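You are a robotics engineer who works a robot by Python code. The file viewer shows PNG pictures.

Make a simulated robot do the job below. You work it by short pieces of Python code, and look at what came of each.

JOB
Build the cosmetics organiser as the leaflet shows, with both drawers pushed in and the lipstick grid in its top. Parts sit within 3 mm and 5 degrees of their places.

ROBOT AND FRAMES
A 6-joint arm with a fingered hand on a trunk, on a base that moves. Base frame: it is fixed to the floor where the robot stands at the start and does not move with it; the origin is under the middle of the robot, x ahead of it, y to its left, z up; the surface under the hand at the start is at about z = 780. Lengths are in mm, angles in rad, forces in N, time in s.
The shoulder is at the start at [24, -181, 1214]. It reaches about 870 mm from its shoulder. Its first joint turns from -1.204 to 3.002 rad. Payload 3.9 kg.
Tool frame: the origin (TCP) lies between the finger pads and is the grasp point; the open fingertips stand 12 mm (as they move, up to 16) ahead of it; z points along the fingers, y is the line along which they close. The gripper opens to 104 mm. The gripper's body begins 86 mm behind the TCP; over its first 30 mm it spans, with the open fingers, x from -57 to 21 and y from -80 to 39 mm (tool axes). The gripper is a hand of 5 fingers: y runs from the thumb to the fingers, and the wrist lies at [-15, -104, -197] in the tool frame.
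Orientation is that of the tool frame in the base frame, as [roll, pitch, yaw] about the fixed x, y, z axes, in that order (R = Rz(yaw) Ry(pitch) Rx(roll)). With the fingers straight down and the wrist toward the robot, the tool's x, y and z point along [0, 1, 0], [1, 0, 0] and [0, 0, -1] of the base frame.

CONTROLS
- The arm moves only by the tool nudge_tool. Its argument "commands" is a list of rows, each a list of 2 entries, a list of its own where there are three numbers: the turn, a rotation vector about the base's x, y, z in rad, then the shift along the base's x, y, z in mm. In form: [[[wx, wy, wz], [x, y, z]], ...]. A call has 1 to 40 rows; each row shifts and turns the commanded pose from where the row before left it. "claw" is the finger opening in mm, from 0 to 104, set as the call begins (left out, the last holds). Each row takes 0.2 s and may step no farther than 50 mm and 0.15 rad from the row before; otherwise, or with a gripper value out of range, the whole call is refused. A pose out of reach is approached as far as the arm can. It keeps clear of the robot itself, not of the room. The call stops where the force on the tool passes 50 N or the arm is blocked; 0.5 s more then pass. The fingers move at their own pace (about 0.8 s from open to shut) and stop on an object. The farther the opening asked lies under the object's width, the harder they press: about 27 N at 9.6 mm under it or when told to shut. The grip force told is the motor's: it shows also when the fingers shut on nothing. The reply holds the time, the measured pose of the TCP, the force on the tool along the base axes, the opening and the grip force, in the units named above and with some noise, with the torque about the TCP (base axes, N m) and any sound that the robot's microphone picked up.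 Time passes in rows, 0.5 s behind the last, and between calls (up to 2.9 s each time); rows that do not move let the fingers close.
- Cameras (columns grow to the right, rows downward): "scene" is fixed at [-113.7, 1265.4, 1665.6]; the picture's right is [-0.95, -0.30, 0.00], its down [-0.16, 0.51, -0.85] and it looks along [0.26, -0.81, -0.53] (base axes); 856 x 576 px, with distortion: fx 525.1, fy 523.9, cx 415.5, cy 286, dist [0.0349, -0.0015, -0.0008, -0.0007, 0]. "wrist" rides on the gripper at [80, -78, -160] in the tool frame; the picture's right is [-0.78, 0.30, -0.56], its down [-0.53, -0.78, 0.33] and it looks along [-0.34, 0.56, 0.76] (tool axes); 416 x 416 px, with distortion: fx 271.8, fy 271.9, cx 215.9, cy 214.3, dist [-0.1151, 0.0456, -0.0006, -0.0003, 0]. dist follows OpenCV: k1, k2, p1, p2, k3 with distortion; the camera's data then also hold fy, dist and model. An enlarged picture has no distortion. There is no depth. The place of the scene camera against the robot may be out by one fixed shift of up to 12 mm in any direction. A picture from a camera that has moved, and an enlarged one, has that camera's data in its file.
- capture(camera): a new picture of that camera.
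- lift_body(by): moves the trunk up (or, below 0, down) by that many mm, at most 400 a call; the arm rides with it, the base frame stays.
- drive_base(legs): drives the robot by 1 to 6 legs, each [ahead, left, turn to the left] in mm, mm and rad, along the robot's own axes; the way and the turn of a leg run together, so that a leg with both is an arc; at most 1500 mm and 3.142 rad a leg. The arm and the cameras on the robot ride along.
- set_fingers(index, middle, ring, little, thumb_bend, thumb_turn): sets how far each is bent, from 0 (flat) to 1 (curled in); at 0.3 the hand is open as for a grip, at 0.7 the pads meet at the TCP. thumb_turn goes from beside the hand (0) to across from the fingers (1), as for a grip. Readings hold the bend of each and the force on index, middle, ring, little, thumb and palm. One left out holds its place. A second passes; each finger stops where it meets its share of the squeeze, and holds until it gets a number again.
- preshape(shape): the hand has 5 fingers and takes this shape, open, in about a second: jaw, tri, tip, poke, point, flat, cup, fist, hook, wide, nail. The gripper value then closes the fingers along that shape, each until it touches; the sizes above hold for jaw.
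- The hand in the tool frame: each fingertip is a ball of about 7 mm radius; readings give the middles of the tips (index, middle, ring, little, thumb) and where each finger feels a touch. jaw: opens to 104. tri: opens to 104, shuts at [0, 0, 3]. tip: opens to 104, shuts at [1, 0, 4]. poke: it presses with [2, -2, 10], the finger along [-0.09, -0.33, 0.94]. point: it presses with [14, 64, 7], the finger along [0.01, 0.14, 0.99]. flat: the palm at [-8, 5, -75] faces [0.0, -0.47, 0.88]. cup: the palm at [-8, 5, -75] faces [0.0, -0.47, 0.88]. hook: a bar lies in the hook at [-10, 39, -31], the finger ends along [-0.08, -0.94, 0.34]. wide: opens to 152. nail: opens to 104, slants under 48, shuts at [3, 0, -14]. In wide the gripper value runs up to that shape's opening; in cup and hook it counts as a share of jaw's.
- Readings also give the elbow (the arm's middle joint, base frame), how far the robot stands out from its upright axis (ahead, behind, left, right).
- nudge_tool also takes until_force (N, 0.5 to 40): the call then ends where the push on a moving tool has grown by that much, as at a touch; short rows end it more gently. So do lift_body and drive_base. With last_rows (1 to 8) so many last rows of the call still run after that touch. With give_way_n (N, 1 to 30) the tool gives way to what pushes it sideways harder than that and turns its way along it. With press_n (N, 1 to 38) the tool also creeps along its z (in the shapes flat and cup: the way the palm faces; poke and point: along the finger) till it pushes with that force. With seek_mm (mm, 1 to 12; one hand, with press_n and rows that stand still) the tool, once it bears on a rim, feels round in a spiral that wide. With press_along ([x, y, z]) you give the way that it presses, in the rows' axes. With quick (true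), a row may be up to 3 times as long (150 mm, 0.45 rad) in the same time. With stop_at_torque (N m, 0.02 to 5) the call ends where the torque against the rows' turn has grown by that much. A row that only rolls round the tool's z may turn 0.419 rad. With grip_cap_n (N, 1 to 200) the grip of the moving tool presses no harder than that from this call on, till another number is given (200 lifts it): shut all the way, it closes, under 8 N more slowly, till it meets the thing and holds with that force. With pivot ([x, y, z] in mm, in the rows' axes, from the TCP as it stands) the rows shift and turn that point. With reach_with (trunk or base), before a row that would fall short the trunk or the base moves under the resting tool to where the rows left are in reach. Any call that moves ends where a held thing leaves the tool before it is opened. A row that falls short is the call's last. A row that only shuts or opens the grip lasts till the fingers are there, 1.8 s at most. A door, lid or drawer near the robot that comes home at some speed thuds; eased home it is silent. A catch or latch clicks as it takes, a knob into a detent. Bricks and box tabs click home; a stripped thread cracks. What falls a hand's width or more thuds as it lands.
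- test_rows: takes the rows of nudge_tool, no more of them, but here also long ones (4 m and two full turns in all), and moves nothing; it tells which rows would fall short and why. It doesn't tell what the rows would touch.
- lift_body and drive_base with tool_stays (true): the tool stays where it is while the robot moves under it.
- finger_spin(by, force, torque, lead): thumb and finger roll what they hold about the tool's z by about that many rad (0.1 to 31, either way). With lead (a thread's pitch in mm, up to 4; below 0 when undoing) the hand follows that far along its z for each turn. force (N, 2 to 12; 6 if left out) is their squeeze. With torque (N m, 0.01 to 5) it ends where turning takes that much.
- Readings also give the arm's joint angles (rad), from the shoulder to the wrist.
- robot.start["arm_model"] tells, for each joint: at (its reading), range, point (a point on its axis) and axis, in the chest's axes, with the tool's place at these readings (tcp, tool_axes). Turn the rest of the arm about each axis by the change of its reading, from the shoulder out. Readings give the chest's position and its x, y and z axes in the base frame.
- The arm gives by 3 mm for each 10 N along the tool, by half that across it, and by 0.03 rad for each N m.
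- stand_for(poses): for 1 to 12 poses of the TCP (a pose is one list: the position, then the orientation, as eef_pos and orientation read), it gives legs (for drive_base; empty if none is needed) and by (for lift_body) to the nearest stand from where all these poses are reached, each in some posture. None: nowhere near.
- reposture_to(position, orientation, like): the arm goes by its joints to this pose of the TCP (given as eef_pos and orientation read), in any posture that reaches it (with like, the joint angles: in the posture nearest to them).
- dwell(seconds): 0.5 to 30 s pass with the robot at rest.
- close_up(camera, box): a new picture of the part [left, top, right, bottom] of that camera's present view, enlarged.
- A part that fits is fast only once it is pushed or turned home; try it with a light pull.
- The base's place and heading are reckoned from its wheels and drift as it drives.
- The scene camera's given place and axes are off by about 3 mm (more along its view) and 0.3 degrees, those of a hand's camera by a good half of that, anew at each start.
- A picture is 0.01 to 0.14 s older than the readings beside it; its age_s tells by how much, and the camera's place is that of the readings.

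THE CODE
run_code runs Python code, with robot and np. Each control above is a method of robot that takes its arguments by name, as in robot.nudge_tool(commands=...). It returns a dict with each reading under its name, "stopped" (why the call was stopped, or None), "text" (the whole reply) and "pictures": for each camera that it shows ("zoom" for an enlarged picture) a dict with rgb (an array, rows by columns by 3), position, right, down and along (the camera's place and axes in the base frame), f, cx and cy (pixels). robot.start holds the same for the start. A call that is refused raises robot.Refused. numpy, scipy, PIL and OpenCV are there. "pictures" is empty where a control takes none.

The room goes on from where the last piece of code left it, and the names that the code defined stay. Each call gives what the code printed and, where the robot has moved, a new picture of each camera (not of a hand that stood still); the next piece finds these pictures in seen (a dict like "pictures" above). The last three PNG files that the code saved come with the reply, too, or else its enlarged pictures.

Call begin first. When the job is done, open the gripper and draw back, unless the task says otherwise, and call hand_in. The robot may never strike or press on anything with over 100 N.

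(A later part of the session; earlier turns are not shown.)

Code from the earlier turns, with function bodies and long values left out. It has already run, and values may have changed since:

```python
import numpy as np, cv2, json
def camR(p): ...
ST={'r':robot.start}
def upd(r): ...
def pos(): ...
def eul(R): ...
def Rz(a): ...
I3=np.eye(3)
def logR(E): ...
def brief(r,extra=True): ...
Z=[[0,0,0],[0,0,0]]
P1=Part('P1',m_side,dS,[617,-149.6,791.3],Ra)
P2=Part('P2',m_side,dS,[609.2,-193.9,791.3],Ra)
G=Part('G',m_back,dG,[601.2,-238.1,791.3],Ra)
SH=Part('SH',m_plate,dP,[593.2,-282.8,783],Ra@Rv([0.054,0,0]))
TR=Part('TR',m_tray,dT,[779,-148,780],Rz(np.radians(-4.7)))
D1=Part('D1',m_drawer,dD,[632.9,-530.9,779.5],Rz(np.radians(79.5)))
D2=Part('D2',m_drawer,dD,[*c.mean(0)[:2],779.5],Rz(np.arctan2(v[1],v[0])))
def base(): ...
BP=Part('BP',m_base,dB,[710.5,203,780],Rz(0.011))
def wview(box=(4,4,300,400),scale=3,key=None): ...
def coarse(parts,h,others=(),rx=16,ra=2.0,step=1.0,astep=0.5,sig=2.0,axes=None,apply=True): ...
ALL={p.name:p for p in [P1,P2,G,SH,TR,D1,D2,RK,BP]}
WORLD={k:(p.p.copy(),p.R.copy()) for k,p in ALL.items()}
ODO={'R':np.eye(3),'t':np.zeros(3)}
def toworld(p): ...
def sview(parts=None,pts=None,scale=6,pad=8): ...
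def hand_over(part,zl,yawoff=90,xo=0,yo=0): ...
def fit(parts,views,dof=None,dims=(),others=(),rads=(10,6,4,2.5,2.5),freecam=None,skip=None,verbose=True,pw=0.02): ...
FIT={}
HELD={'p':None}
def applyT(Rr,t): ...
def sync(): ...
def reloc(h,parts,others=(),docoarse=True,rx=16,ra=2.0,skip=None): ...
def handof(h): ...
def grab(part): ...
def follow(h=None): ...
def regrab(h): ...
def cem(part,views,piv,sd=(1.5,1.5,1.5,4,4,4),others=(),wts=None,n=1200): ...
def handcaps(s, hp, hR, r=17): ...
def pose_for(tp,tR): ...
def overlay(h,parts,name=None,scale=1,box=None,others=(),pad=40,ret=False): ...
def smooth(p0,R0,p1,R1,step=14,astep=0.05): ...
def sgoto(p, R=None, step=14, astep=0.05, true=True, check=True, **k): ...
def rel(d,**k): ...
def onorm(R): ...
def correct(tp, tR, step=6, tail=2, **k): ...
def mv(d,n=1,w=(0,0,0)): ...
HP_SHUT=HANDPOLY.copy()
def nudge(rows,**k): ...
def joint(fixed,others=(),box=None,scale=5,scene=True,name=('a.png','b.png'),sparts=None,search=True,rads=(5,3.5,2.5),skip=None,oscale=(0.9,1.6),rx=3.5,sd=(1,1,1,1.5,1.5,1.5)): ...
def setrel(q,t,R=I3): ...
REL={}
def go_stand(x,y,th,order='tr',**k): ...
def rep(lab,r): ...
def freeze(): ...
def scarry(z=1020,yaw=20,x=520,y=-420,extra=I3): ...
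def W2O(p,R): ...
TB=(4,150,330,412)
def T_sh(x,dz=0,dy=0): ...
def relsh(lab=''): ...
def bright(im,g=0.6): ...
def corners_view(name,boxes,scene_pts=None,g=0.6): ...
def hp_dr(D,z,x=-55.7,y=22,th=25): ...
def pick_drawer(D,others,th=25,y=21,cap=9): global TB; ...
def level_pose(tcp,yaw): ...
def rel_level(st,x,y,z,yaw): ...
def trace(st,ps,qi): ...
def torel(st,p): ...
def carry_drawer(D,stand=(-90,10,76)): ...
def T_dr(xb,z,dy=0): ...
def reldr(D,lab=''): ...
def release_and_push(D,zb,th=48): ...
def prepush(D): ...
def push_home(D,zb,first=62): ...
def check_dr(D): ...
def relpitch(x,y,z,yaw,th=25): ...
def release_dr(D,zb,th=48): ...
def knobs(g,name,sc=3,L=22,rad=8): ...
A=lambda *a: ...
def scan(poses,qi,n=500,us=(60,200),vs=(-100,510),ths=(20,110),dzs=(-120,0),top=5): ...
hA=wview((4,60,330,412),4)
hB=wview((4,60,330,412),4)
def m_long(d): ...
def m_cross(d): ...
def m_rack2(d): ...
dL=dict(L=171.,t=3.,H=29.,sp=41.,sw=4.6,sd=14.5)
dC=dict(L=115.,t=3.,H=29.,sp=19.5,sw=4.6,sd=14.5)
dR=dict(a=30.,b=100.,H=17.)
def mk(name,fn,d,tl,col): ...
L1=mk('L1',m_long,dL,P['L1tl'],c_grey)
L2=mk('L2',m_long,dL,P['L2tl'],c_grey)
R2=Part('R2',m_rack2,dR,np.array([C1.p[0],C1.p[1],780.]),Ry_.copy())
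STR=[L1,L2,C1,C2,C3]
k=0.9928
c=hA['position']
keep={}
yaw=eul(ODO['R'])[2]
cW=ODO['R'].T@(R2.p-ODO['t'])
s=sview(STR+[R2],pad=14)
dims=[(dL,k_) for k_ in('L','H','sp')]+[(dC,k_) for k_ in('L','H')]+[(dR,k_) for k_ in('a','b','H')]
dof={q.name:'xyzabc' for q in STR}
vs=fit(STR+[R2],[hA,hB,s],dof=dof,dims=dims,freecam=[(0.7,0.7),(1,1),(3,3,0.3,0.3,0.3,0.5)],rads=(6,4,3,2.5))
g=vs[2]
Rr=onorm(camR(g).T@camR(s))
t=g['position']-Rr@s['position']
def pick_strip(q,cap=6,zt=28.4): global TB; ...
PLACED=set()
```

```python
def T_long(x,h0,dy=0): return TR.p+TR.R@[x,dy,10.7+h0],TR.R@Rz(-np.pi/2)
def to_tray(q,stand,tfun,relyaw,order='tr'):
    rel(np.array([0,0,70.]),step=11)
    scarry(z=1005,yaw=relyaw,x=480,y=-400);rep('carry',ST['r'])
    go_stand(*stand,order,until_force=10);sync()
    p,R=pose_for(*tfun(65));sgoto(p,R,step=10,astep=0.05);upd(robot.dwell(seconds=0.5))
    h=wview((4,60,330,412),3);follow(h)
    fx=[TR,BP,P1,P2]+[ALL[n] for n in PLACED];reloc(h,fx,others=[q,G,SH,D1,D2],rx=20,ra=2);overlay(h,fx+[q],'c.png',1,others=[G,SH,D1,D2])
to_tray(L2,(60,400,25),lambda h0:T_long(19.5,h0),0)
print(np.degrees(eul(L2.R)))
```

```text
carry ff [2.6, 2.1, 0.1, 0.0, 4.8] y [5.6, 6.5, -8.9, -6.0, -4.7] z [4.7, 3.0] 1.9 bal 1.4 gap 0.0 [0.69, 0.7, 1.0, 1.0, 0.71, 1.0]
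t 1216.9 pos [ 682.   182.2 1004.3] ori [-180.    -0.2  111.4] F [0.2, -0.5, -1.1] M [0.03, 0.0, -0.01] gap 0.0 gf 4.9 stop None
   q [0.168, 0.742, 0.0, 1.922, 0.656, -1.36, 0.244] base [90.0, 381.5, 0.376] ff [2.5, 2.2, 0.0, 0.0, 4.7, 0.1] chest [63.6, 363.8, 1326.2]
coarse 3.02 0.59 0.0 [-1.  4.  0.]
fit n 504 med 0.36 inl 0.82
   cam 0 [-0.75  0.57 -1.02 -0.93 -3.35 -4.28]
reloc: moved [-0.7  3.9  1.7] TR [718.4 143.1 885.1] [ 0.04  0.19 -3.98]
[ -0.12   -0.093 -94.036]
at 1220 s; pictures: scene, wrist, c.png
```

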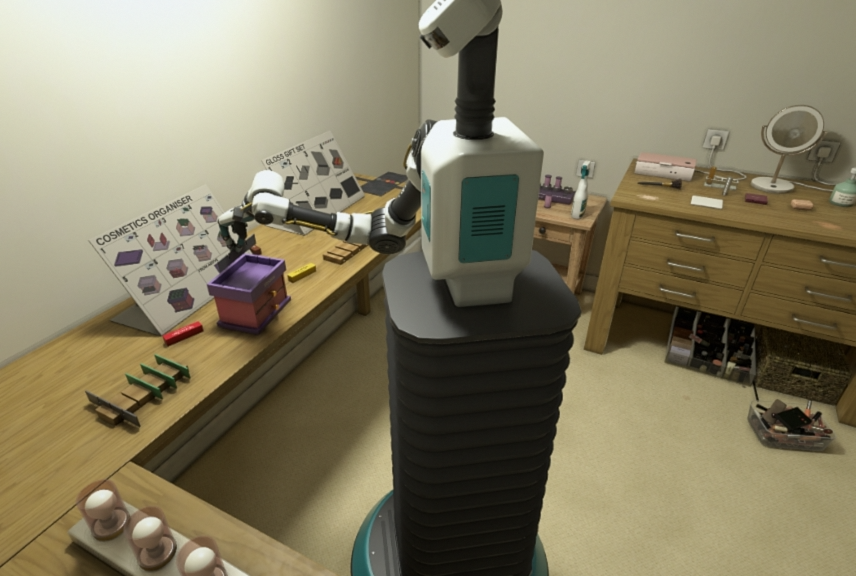

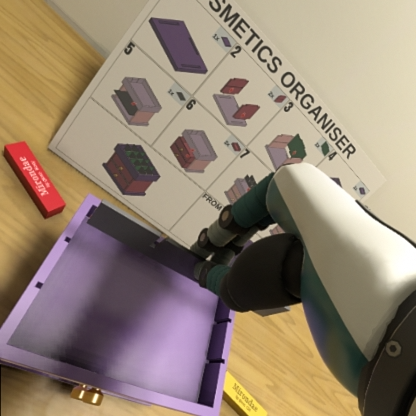

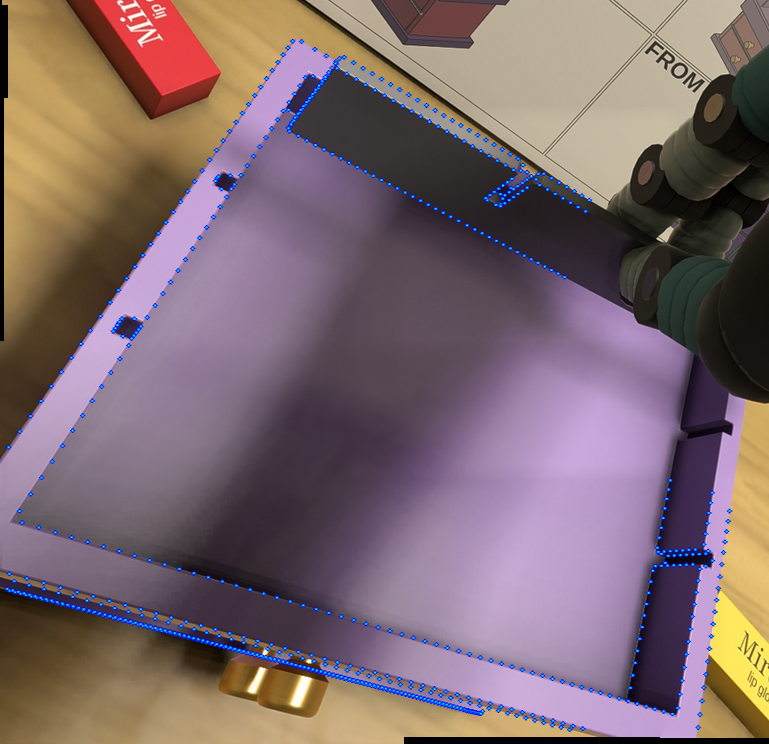

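```python
print(HP_SHUT)
HP_T=np.array([(189,250),(195,228),(207,207),(227,185),(264,165),(280,158),(311,159),(416,222),(416,416),(352,416),(325,375),(302,330),(296,308),(285,311),(262,316),(235,315),(219,301),(199,292),(189,283)],float)
HANDPOLY=HP_T if isinstance(HP_SHUT,np.ndarray) else [tuple(p) for p in HP_T]
def rel_long(q,x):
    d=TR.R.T@(q.p-TR.p);c=[TR.R.T@(q.p+q.R@[s*q.d['L']/2,0,0]-TR.p) for s in(-1,1)];a=np.degrees(logR(TR.R.T@q.R@Rz(np.pi/2)))
    print('centre',(d-[x,0,10.7]).round(2),'angles',a.round(2),'left',(c[0]-[x,0,34.1]).round(2),'right',(c[1]-[x,0,34.1]).round(2));return d-[x,0,10.7],a
OTH=[G,SH,D1,D2,BP,P1,P2]
JL=dict(fixed=[TR],others=OTH,box=(20,160,320,400),scale=5,sd=(0.5,0.5,0.5,2,1,1),oscale=(0.9,1.6),sparts=[L2,TR])
correct(*T_long(19.5,34),step=6,tail=3)
joint(**JL);rel_long(L2,19.5)
```

```text
[[194. 226.]
 [222. 184.]
 [268. 155.]
 [315. 155.]
 [420. 245.]
 [420. 420.]
 [330. 420.]
 [298. 320.]
 [235. 342.]
 [178. 314.]
 [178. 276.]]
coarse 3.35 0.91 -0.3 [0.  1.4 0. ]
cem 5.57 [-0.  -0.2 -0.3  0.6  0.1  0.1]
inl 0.91 cam [ 0.6  0.1 -0.3  0.9  0.7 -3.6] in hand [ 0.06 -5.01 28.95] change [-0.11 -0.06  0.23] [ 0.53 -0.11  0.03]
centre [ 0.54 -0.45 33.  ] angles [-0.22  0.6  -0.1 ] left [ 0.69 84.61  9.27] right [  0.39 -85.52   9.93]
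at 1222 s; pictures: scene, wrist, a.png, b.png
```

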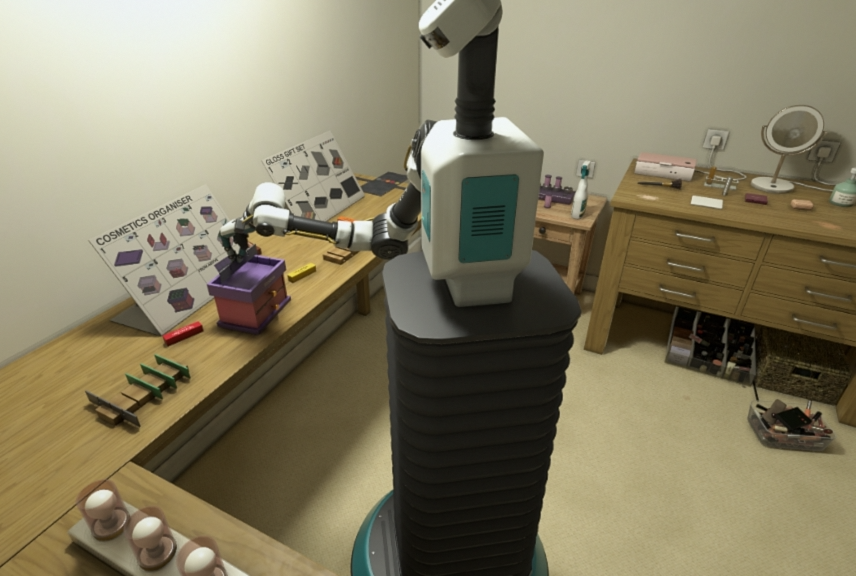

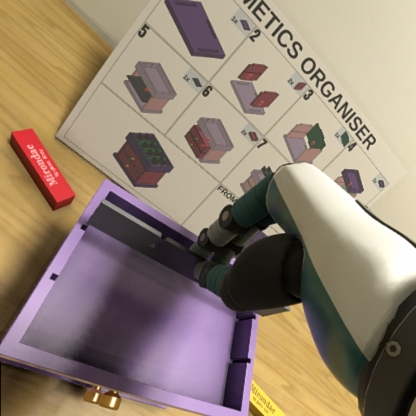

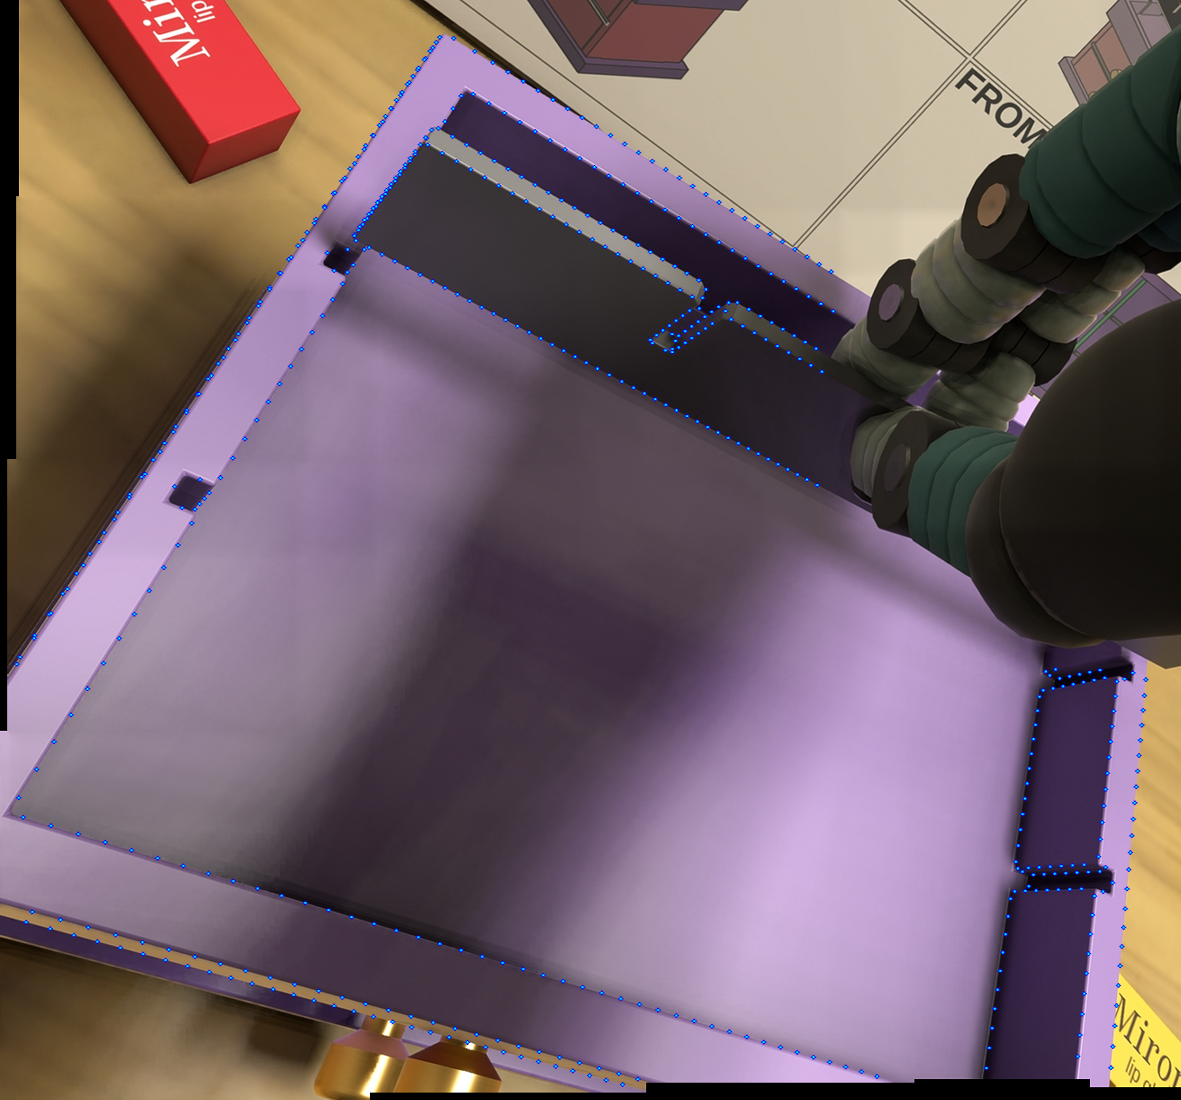

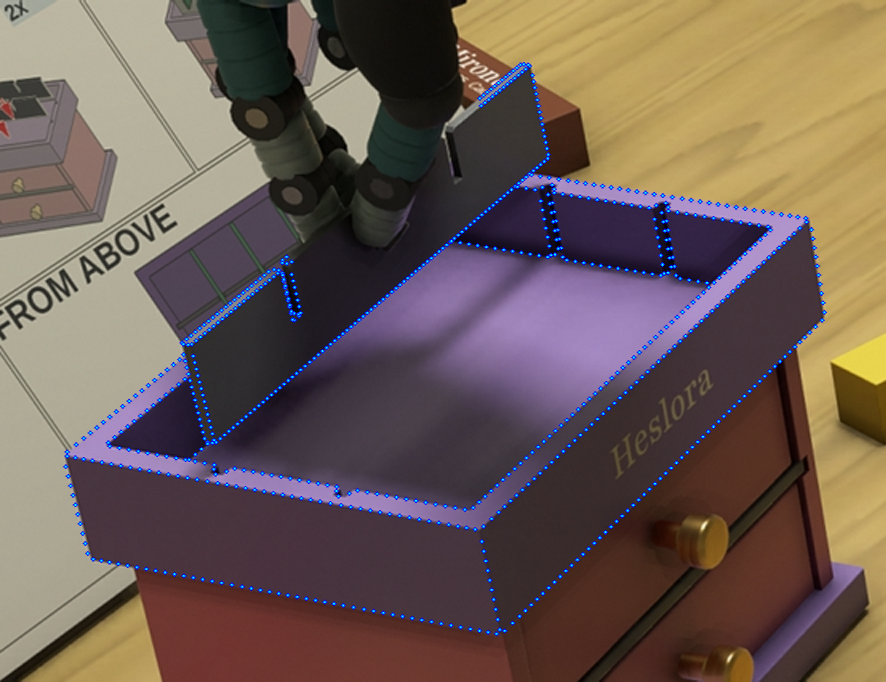

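```python
correct(*T_long(19.5,26),step=3,tail=3)
joint(**JL);d,a=rel_long(L2,19.5)
if max(abs(d[0]),abs(d[1]))>0.45:
    correct(*T_long(19.5,25.5),step=3,tail=3);joint(**JL);d,a=rel_long(L2,19.5)
r=nudge(mv([0,0,-7],7)+[Z],until_force=1.5);print(r['stopped'],r['force'])
joint(**JL);d,a=rel_long(L2,19.5)
```

```text
coarse 3.14 0.79 0.0 [ 1.8 -0.7  0. ]
cem 5.41 [ 0.1  0.1  0.3 -0.1 -0.2  0.1]
inl 0.92 cam [ 0.4  0.2  0.7 -0.7  2.4  0.1] in hand [-0.   -5.02 28.96] change [-0.06 -0.01  0.01] [ 0.04 -0.13  0.06]
centre [-1.17  0.04 26.56] angles [-0.12  0.18 -0.17] left [-0.92 85.1   2.98] right [ -1.42 -85.03   3.33]
coarse 2.71 0.96 0.0 [0.  0.4 0. ]
cem 5.2 [ 0.8 -0.4 -1.7  0.4 -0.2  0.2]
inl 0.92 cam [ 0.4  0.1 -1.3  1.   0.4 -1.6] in hand [ 0.01 -5.04 28.93] change [ 0.02 -0.02 -0.04] [ 0.    0.04 -0.02]
centre [-0.26  0.49 24.81] angles [ 0.07 -0.19 -0.16] left [-0.03 85.55  1.51] right [ -0.5  -84.57   1.3 ]
None [0.0, -0.5, -0.4]
coarse 2.51 0.94 0.0 [-1.  -0.3 -0. ]
cem 5.32 [-0.3  0.1  0.9 -0.  -0.4  0.4]
inl 0.92 cam [ 0.2 -0.   0.5  1.2  0.9 -0. ] in hand [ 0.04 -5.47 27.68] change [ 0.03 -0.43 -1.25] [-0.18 -0.1  -0.13]
centre [-0.46  0.84 18.45] angles [-0.03 -0.25 -0.04] left [-0.41 85.9  -4.99] right [ -0.51 -84.23  -4.91]
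at 1227 s; pictures: scene, wrist, a.png, b.png
```

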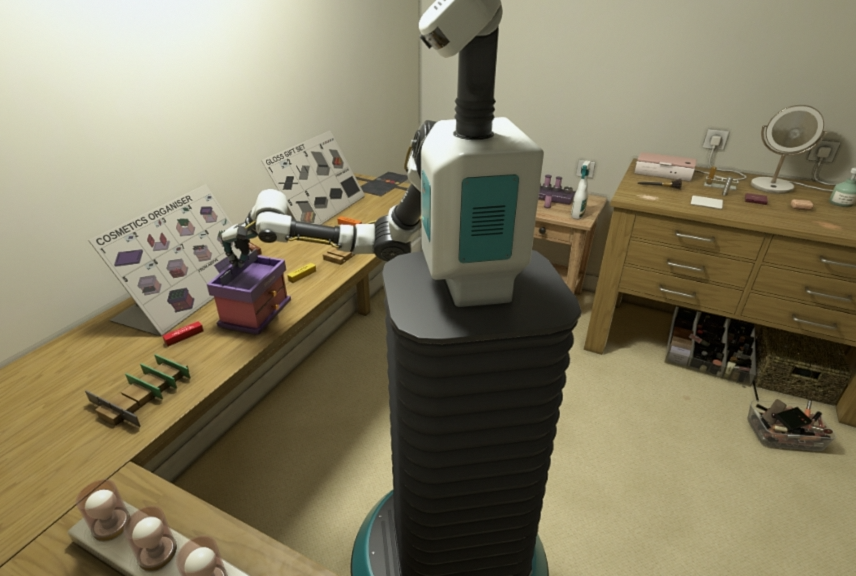

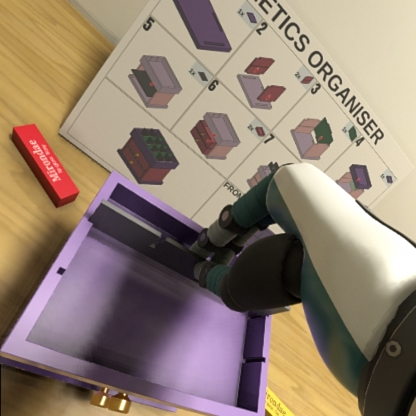

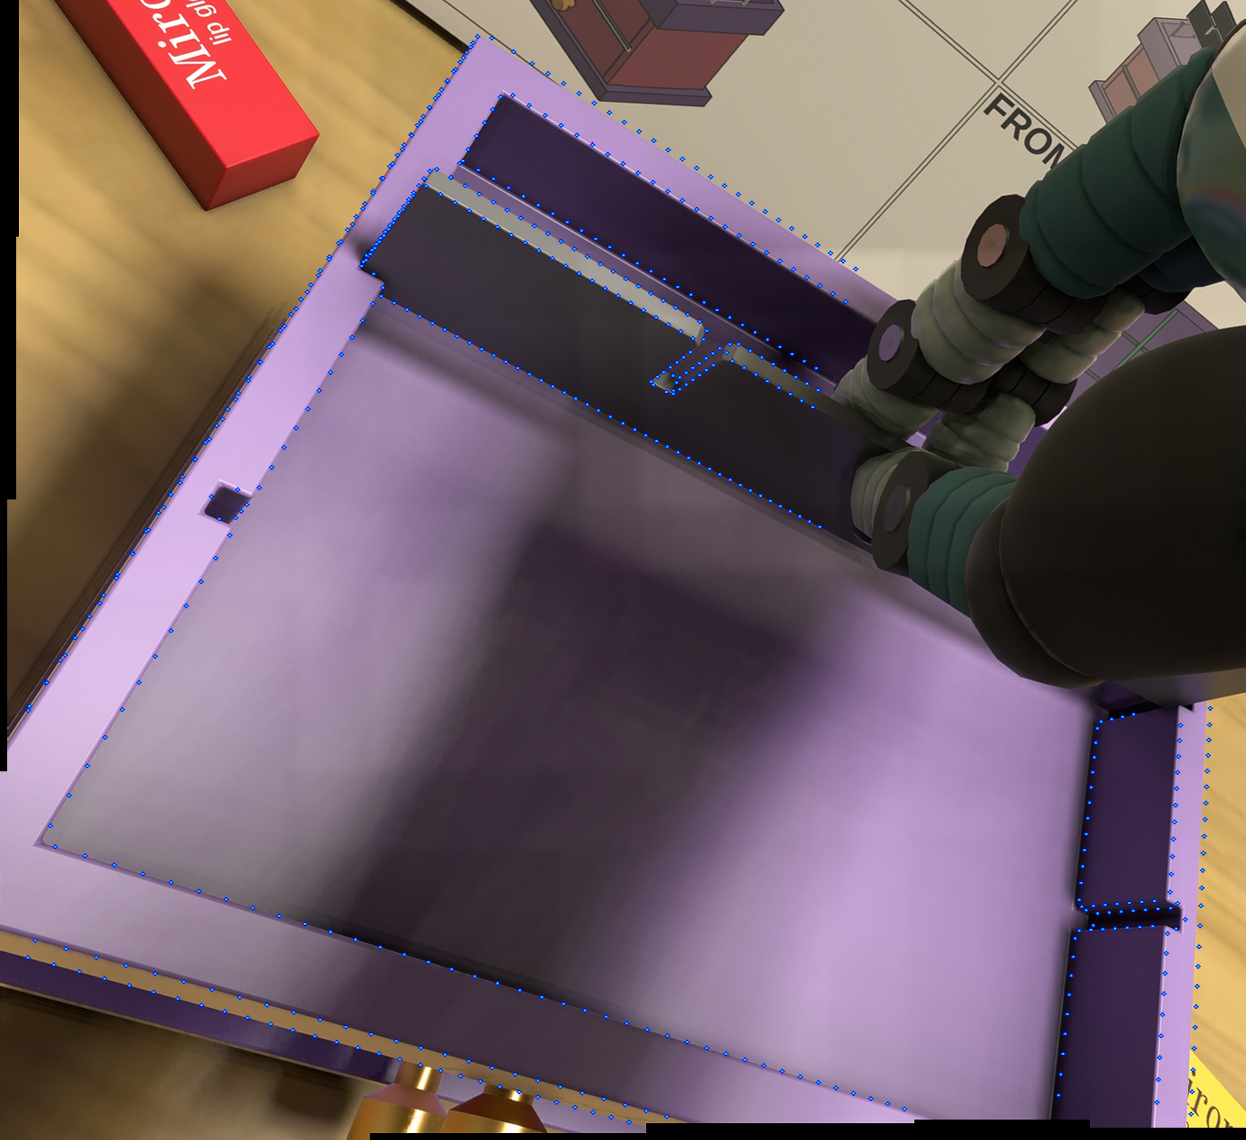

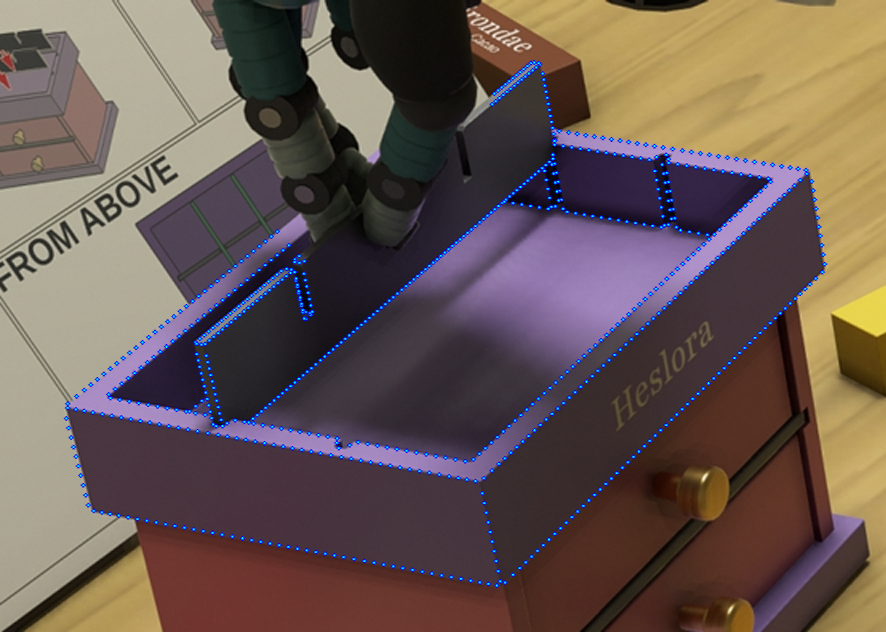

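```python
def seat_strip(q,d,claw=14):
    z0=pos()[2]
    r=nudge(mv(TR.R@[-d[0]*0.8,-d[1]*0.8,-2],2)+mv([0,0,-(d[2]-4)],int(d[2]/2))+mv([0,0,-5],6),until_force=2);print('went',round(z0-pos()[2],1),r['stopped'],r['force']);rep('',r)
    r=nudge([Z]*4,claw=claw);HELD['p']=None;rep('open',r)
    r=nudge(smooth(np.zeros(3),I3,[0,0,45],I3,6)+[Z]*2,until_force=3);print(r['stopped'])
def check_strips(qs,box=(4,140,330,412)):
    h=wview(box,4);allq=[ALL[n] for n in sorted(PLACED)];reloc(h,[TR],others=OTH+allq,rx=3,ra=0.6)
    s=sview([TR]+allq,pad=6);hp,hR=handof(h);handcaps(s,hp,hR)
    vs=fit([TR]+allq,[h,s],dof={q.name:'xyzabc' for q in qs},others=OTH,freecam=[(3,3,1.5,2,2,10),(3,0.3)],rads=(6,4,2.5),verbose=False);print('inl',FIT['inl'])
    overlay(vs[0],[TR]+allq,'a.png',0.9,others=OTH);overlay(vs[1],[TR]+allq,'b.png',1.6,others=OTH)
    for q in qs:
        t=TR.R.T@(q.p-TR.p);print(q.name,t.round(2),np.degrees(eul(TR.R.T@q.R)).round(2));setrel(q,BP.R.T@(q.p-BP.p),BP.R.T@q.R)
seat_strip(L2,d)
PLACED.add('L2');setrel(L2,REL['TR'][0]+[19.5,0,10.7],Rz(-np.pi/2));check_strips([L2])
```

```text
went 18.1 stopped in row 16: the force on the tool changed by as much as was asked; the commanded pose now lies on the row's line, as far along as the tool got [0.3, -0.1, 0.2]
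 ff [2.6, 2.1, 0.1, 0.0, 4.9] y [5.6, 6.5, -8.9, -6.0, -6.2] z [4.7, 3.0] 1.3 bal 0.9 gap 0.0 [0.69, 0.7, 1.0, 1.0, 0.71, 1.0]
open ff [0.0, 0.1, 0.0, 0.1, 0.0] y [14.6, 14.5, -9.0, -7.6, -15.7] z [3.5, 4.5] 2.9 bal -4.4 gap 15.3 [0.65, 0.65, 0.95, 0.96, 0.64, 1.0]
None
coarse 3.12 1.31 -0.09999999999999998 [1. 1. 0.]
fit n 403 med 0.42 inl 0.80
   cam 0 [ 0.55  0.15 -0.86 -0.29 -0.79 -1.85]
reloc: moved [ 0.4  1.  -0.9] TR [719.2 144.4 885.2] [ 0.01  0.05 -3.98]
inl 0.8697450034458993
L2 [19.34 -0.8  10.78] [ -0.06  -0.24 -90.12]
at 1235 s; pictures: scene, wrist, a.png, b.png
```

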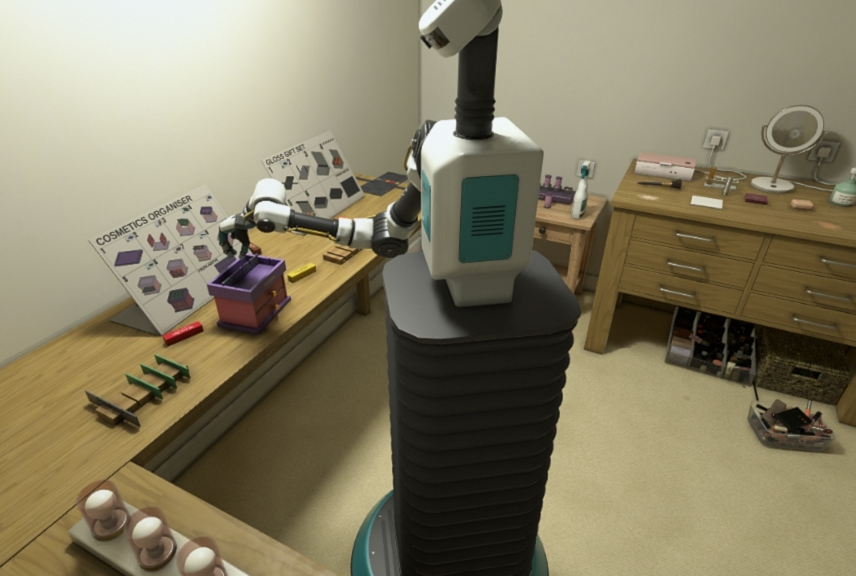

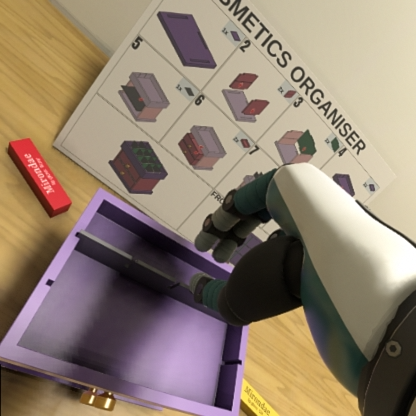

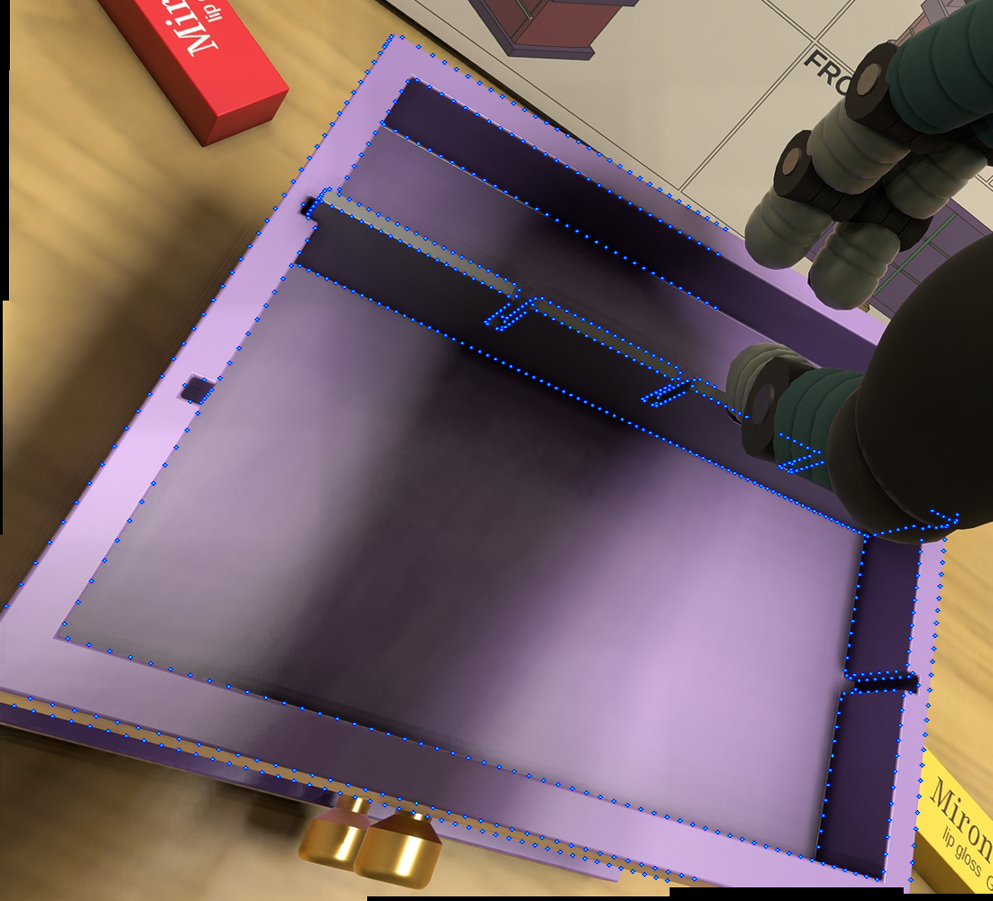

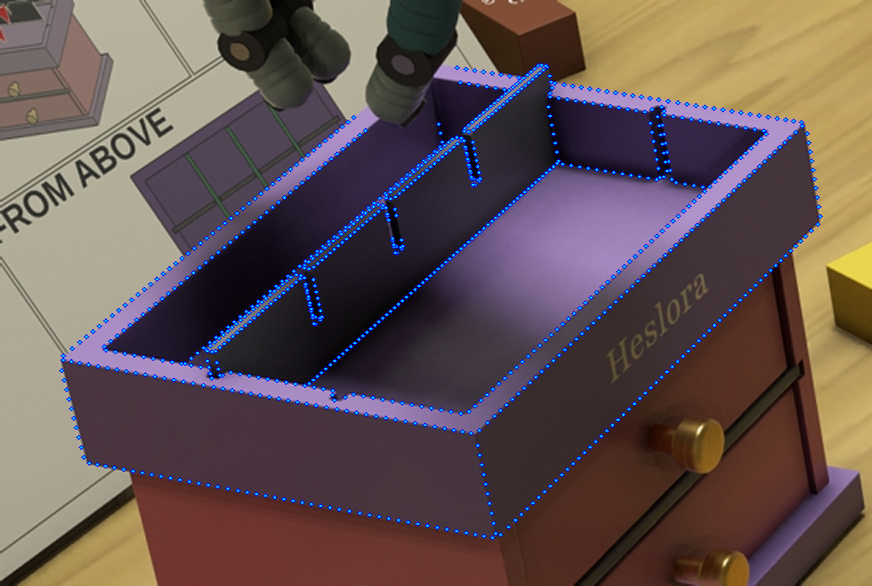

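```python
r=upd(robot.dwell(seconds=0.5));print(r['clock'],pos(),base(),r['finger forces'],HELD['p'],PLACED)
def to_rack(q,order='rt'):
    global HANDPOLY
    HANDPOLY=HP_SHUT
    scarry(z=1005,yaw=20,x=480,y=-400)
    go_stand(200,360,57,order);sync()
    p,R=hand_over(q,125,90);sgoto(p+[15,-25,0],R,step=14);upd(robot.dwell(seconds=0.5))
    refs=[o for o in STR if o.name in WORLD and o.name not in PLACED]+[R2]
    h=wview((4,60,330,412),3);reloc(h,refs,rx=16,ra=1.5);overlay(h,refs,'a.png',1)
to_rack(L1)
```

```text
1235.9 [739.5 141.1 972.3] [ 90.    381.5     0.377] [0.0, 0.0, 0.0, 0.1, 0.0, 0.1] None {'L2'}
t 1243.0 pos [ 833.9  468.3 1004.1] ori [-179.9   -0.5  162.4] F [0.4, -0.4, 0.4] M [0.0, 0.07, 0.02] gap 15.3 gf 0.1 stop None
   q [0.218, 0.805, 0.0, 1.855, 0.948, -1.34, -0.119] base [219.6, 328.3, 0.921] ff [0.0, 0.0, 0.0, 0.0, 0.0, 0.0] chest [216.3, 300.8, 1326.4]
coarse 2.72 0.65 0.0 [  1. -10.   0.]
fit n 808 med 0.33 inl 0.84
   cam 0 [ 0.4  -0.59 -0.74 -0.15 -0.57  8.42]
reloc: moved [  1.  -10.1  -0.1] L1 [832.2 572.4 787. ] [ -0.07  -0.02 -15.7 ]
at 1246 s; pictures: scene, wrist, a.png
```

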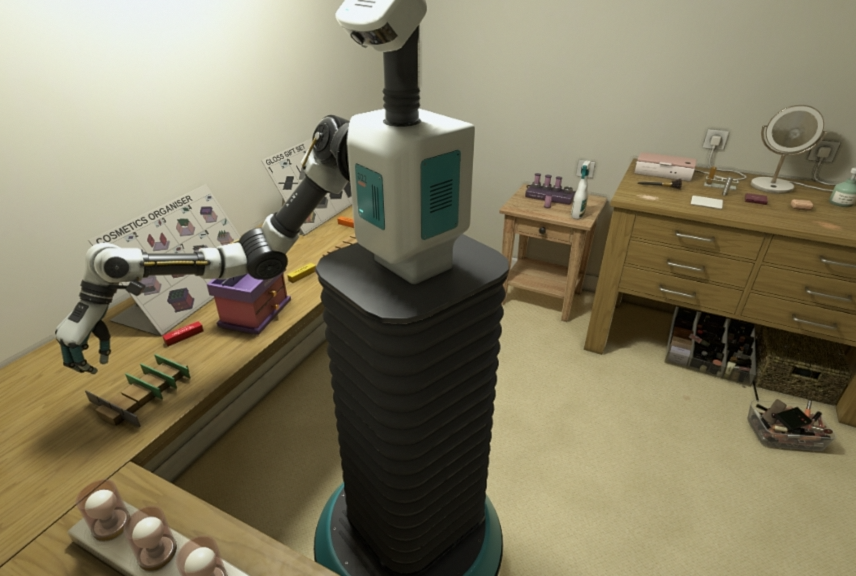

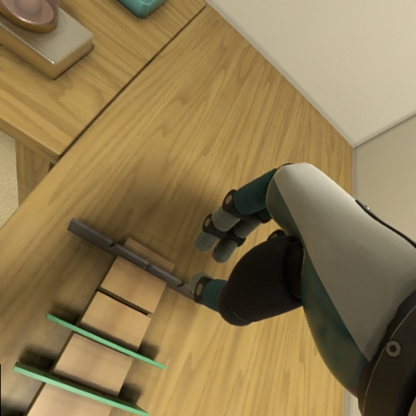

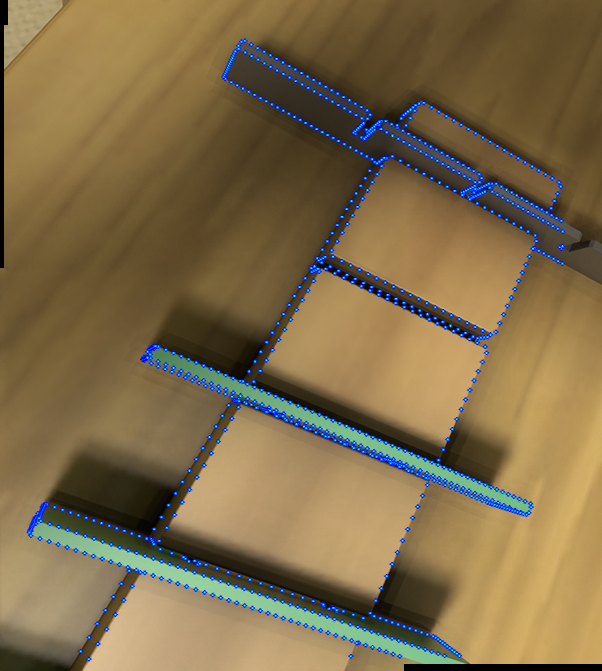

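```python
pick_strip(L1)
```

```text
coarse 2.63 1.07 0.0 [0.4 0.8 0. ]
fit n 416 med 0.43 inl 0.74
   cam 0 [-0.7   0.13  1.05 -0.67 -1.79 -0.38]
reloc: moved [ 0.3  0.1 -1.2] L1 [832.8 573.2 785.8] [ -0.06   0.09 -15.68]
coarse 2.64 1.27 0.0 [-0.6 -1.2 -0. ]
fit n 434 med 0.32 inl 0.81
   cam 0 [-0.26  0.19 -0.53 -0.4  -1.38 -0.46]
reloc: moved [-0.1 -0.1  0.4] L1 [832.2 571.9 786.2] [ -0.06   0.17 -15.65]
t 1253.2 pos [831.2 572.3 814.7] ori [-180.     0.5  164. ] F [-0.3, -0.4, 0.6] M [0.04, -0.01, 0.01] gap 16.3 gf 0.0 stop None
in ff [0.0, 0.0, 0.1, 0.1, 0.0] y [14.9, 15.1, -9.0, -7.6, -15.7] z [4.3, 3.2] 2.9 bal -6.1 gap 16.3 [0.64, 0.64, 0.95, 0.96, 0.64, 1.0]
shut ff [2.2, 1.3, 0.0, 0.1, 2.9] y [5.0, 5.0, -5.4, -6.5, -7.1] z [4.6, 3.6] 3.4 bal 4.1 gap 0.2 [0.7, 0.71, 1.0, 1.0, 0.7, 1.0]
frozen ff [2.5, 1.6, 0.0, 0.0, 2.7] y [5.0, 5.0, -8.4, -6.5, -7.1] z [4.6, 3.6] 3.4 bal 7.8 gap 0.2 [0.7, 0.71, 1.0, 1.0, 0.7, 1.0]
[[8.4, -0.8, 5.0], [-9.0, -1.3, 3.9], None, None, [-0.2, -3.8, 1.6]] [0.8, 0.8, 0.0]
lift ff [1.8, 1.3, 0.0, 0.1, 3.2] y [4.2, 5.0, -8.4, -6.5, -7.1] z [3.8, 3.6] 3.4 bal 0.3 gap 0.2 [0.7, 0.71, 1.0, 1.0, 0.7, 1.0]
None [0.11, -0.03, -0.45]
cem 3.73 [ 0.5 -2.   0.3  1.3 -0.4  2. ]
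inl 0.93 in hand [-1.4  -2.23 28.1 ] change [-1.3  -0.81  0.86] [-1.08 -0.48 -1.77]
at 1259 s; pictures: scene, wrist, c.png, a.png, b.png
```

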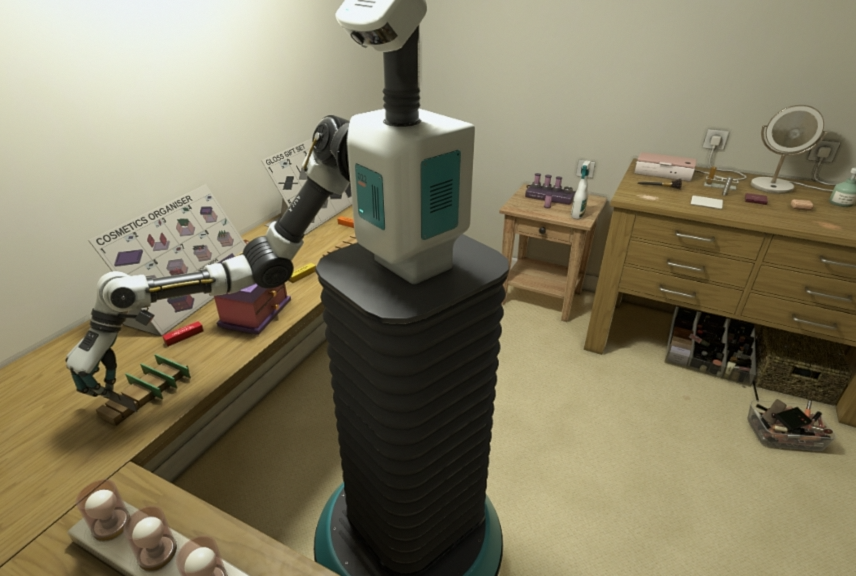

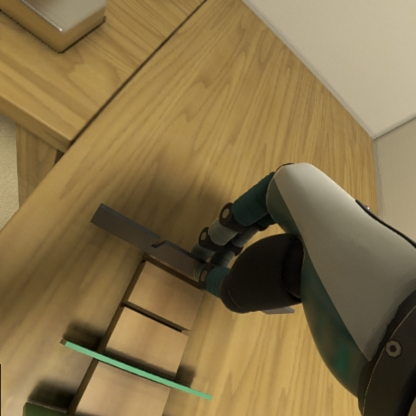

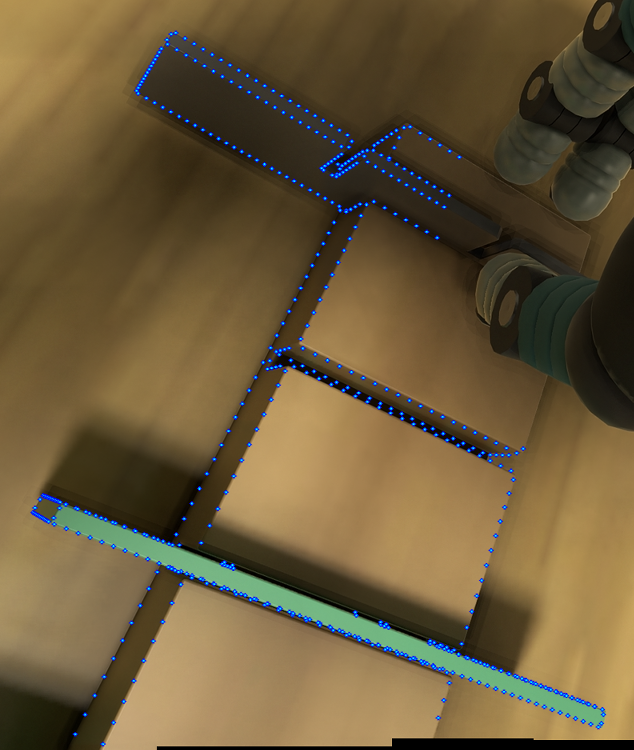

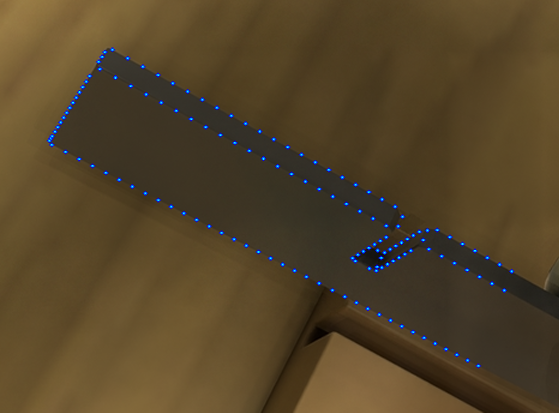

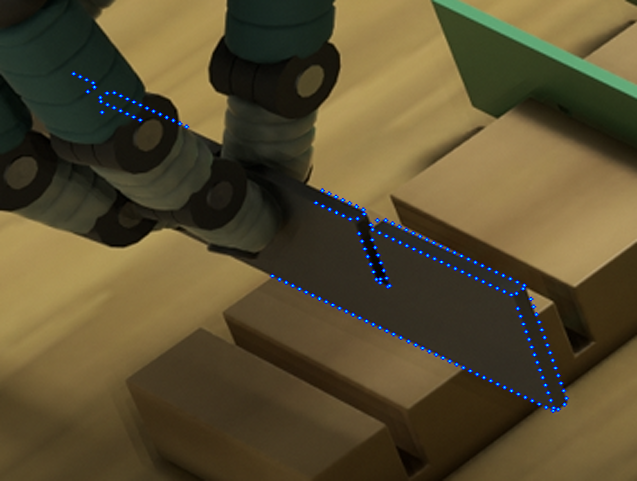

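```python
print(HELD['p'].name, pos(), base())
to_tray(L1,(60,400,25),lambda h0:T_long(-19.5,h0),0)
rep('over',ST['r'])
print(rel_long(L1,-19.5))
```

```text
L1 [831.1 570.9 855.7] [219.6   327.9     0.921]
carry ff [1.7, 1.5, 0.0, 0.1, 3.2] y [4.2, 5.0, -8.4, -6.5, -7.1] z [3.8, 3.6] 3.4 bal -2.3 gap 0.2 [0.7, 0.71, 1.0, 1.0, 0.7, 1.0]
t 1272.6 pos [ 672.3  178.8 1005.2] ori [-179.9   -0.5  111. ] F [-0.8, 0.4, -0.6] M [-0.03, 0.02, 0.01] gap 0.2 gf 3.0 stop None
   q [0.18, 0.726, 0.0, 1.92, 0.654, -1.375, 0.23] base [83.7, 378.4, 0.367] ff [1.7, 1.3, 0.0, 0.0, 3.2, 0.0] chest [58.3, 366.6, 1327.3]
coarse 3.07 0.91 0.0 [1. 7. 0.]
fit n 730 med 0.35 inl 0.79
   cam 0 [-0.01  0.92 -1.34 -1.31 -1.46 -4.38]
reloc: moved [0.8 6.8 1.3] TR [718.  141.5 885.5] [ 0.07  0.09 -4.17]
over ff [1.7, 1.4, 0.1, 0.1, 3.1] y [4.2, 5.0, -8.4, -6.5, -7.1] z [3.8, 3.6] 3.4 bal -3.9 gap 0.2 [0.7, 0.71, 1.0, 1.0, 0.7, 1.0]
centre [-0.06 -7.04 63.49] angles [ 0.18  0.13 -0.15] left [ 0.16 78.02 40.35] right [ -0.29 -92.1   39.83]
(array([-0.064, -7.037, 63.49 ]), array([ 0.177,  0.133, -0.15 ]))
at 1276 s; pictures: scene, wrist, c.png
```

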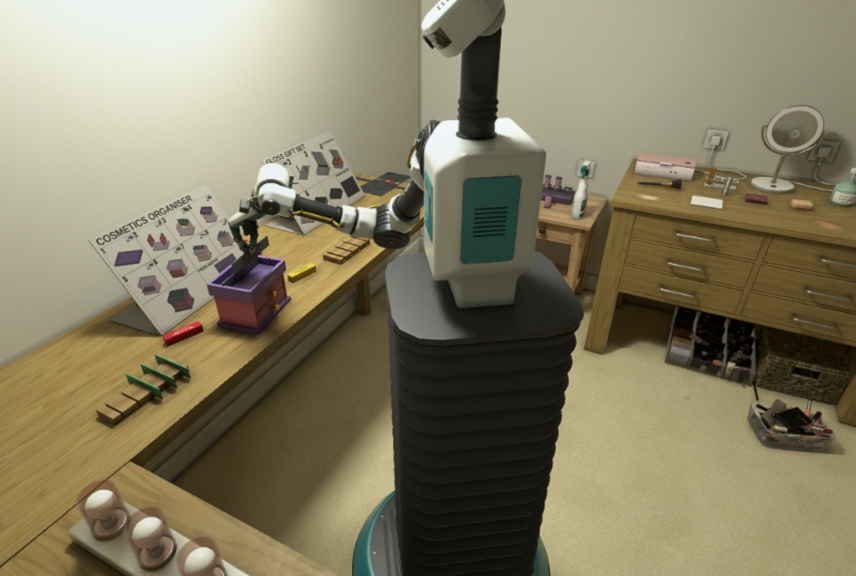

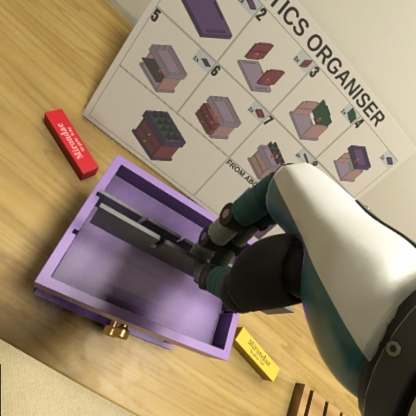

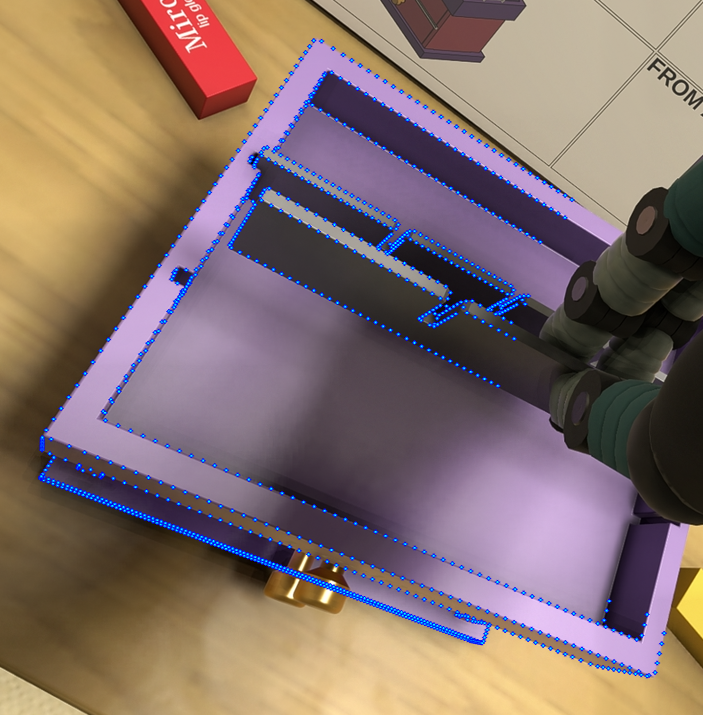

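```python
HANDPOLY=HP_T
JL=dict(fixed=[TR,L2],others=OTH,box=(20,160,320,400),scale=5,sd=(0.5,0.5,0.5,2,1,1),oscale=(0.9,1.6),sparts=[L1,TR])
correct(*T_long(-19.5,34,-0.5),until_force=3)
joint(**JL);d,a=rel_long(L1,-19.5)
```

```text
coarse 3.21 0.81 0.0 [-0.3 -0.3 -0. ]
cem 5.6 [ 0.1 -0.1 -0.5  0.1  0.8  0. ]
inl 0.91 cam [ 0.2  0.1 -0.5 -0.5  0.5 -1.5] in hand [-1.53 -2.41 28.64] change [-0.13 -0.18  0.53] [ 1.05 -0.2  -0.02]
centre [-0.54 -1.47 35.13] angles [-0.42  1.07 -0.11] left [-0.39 83.59 11.11] right [ -0.7  -86.53  12.34]
at 1278 s; pictures: scene, wrist, a.png, b.png
```

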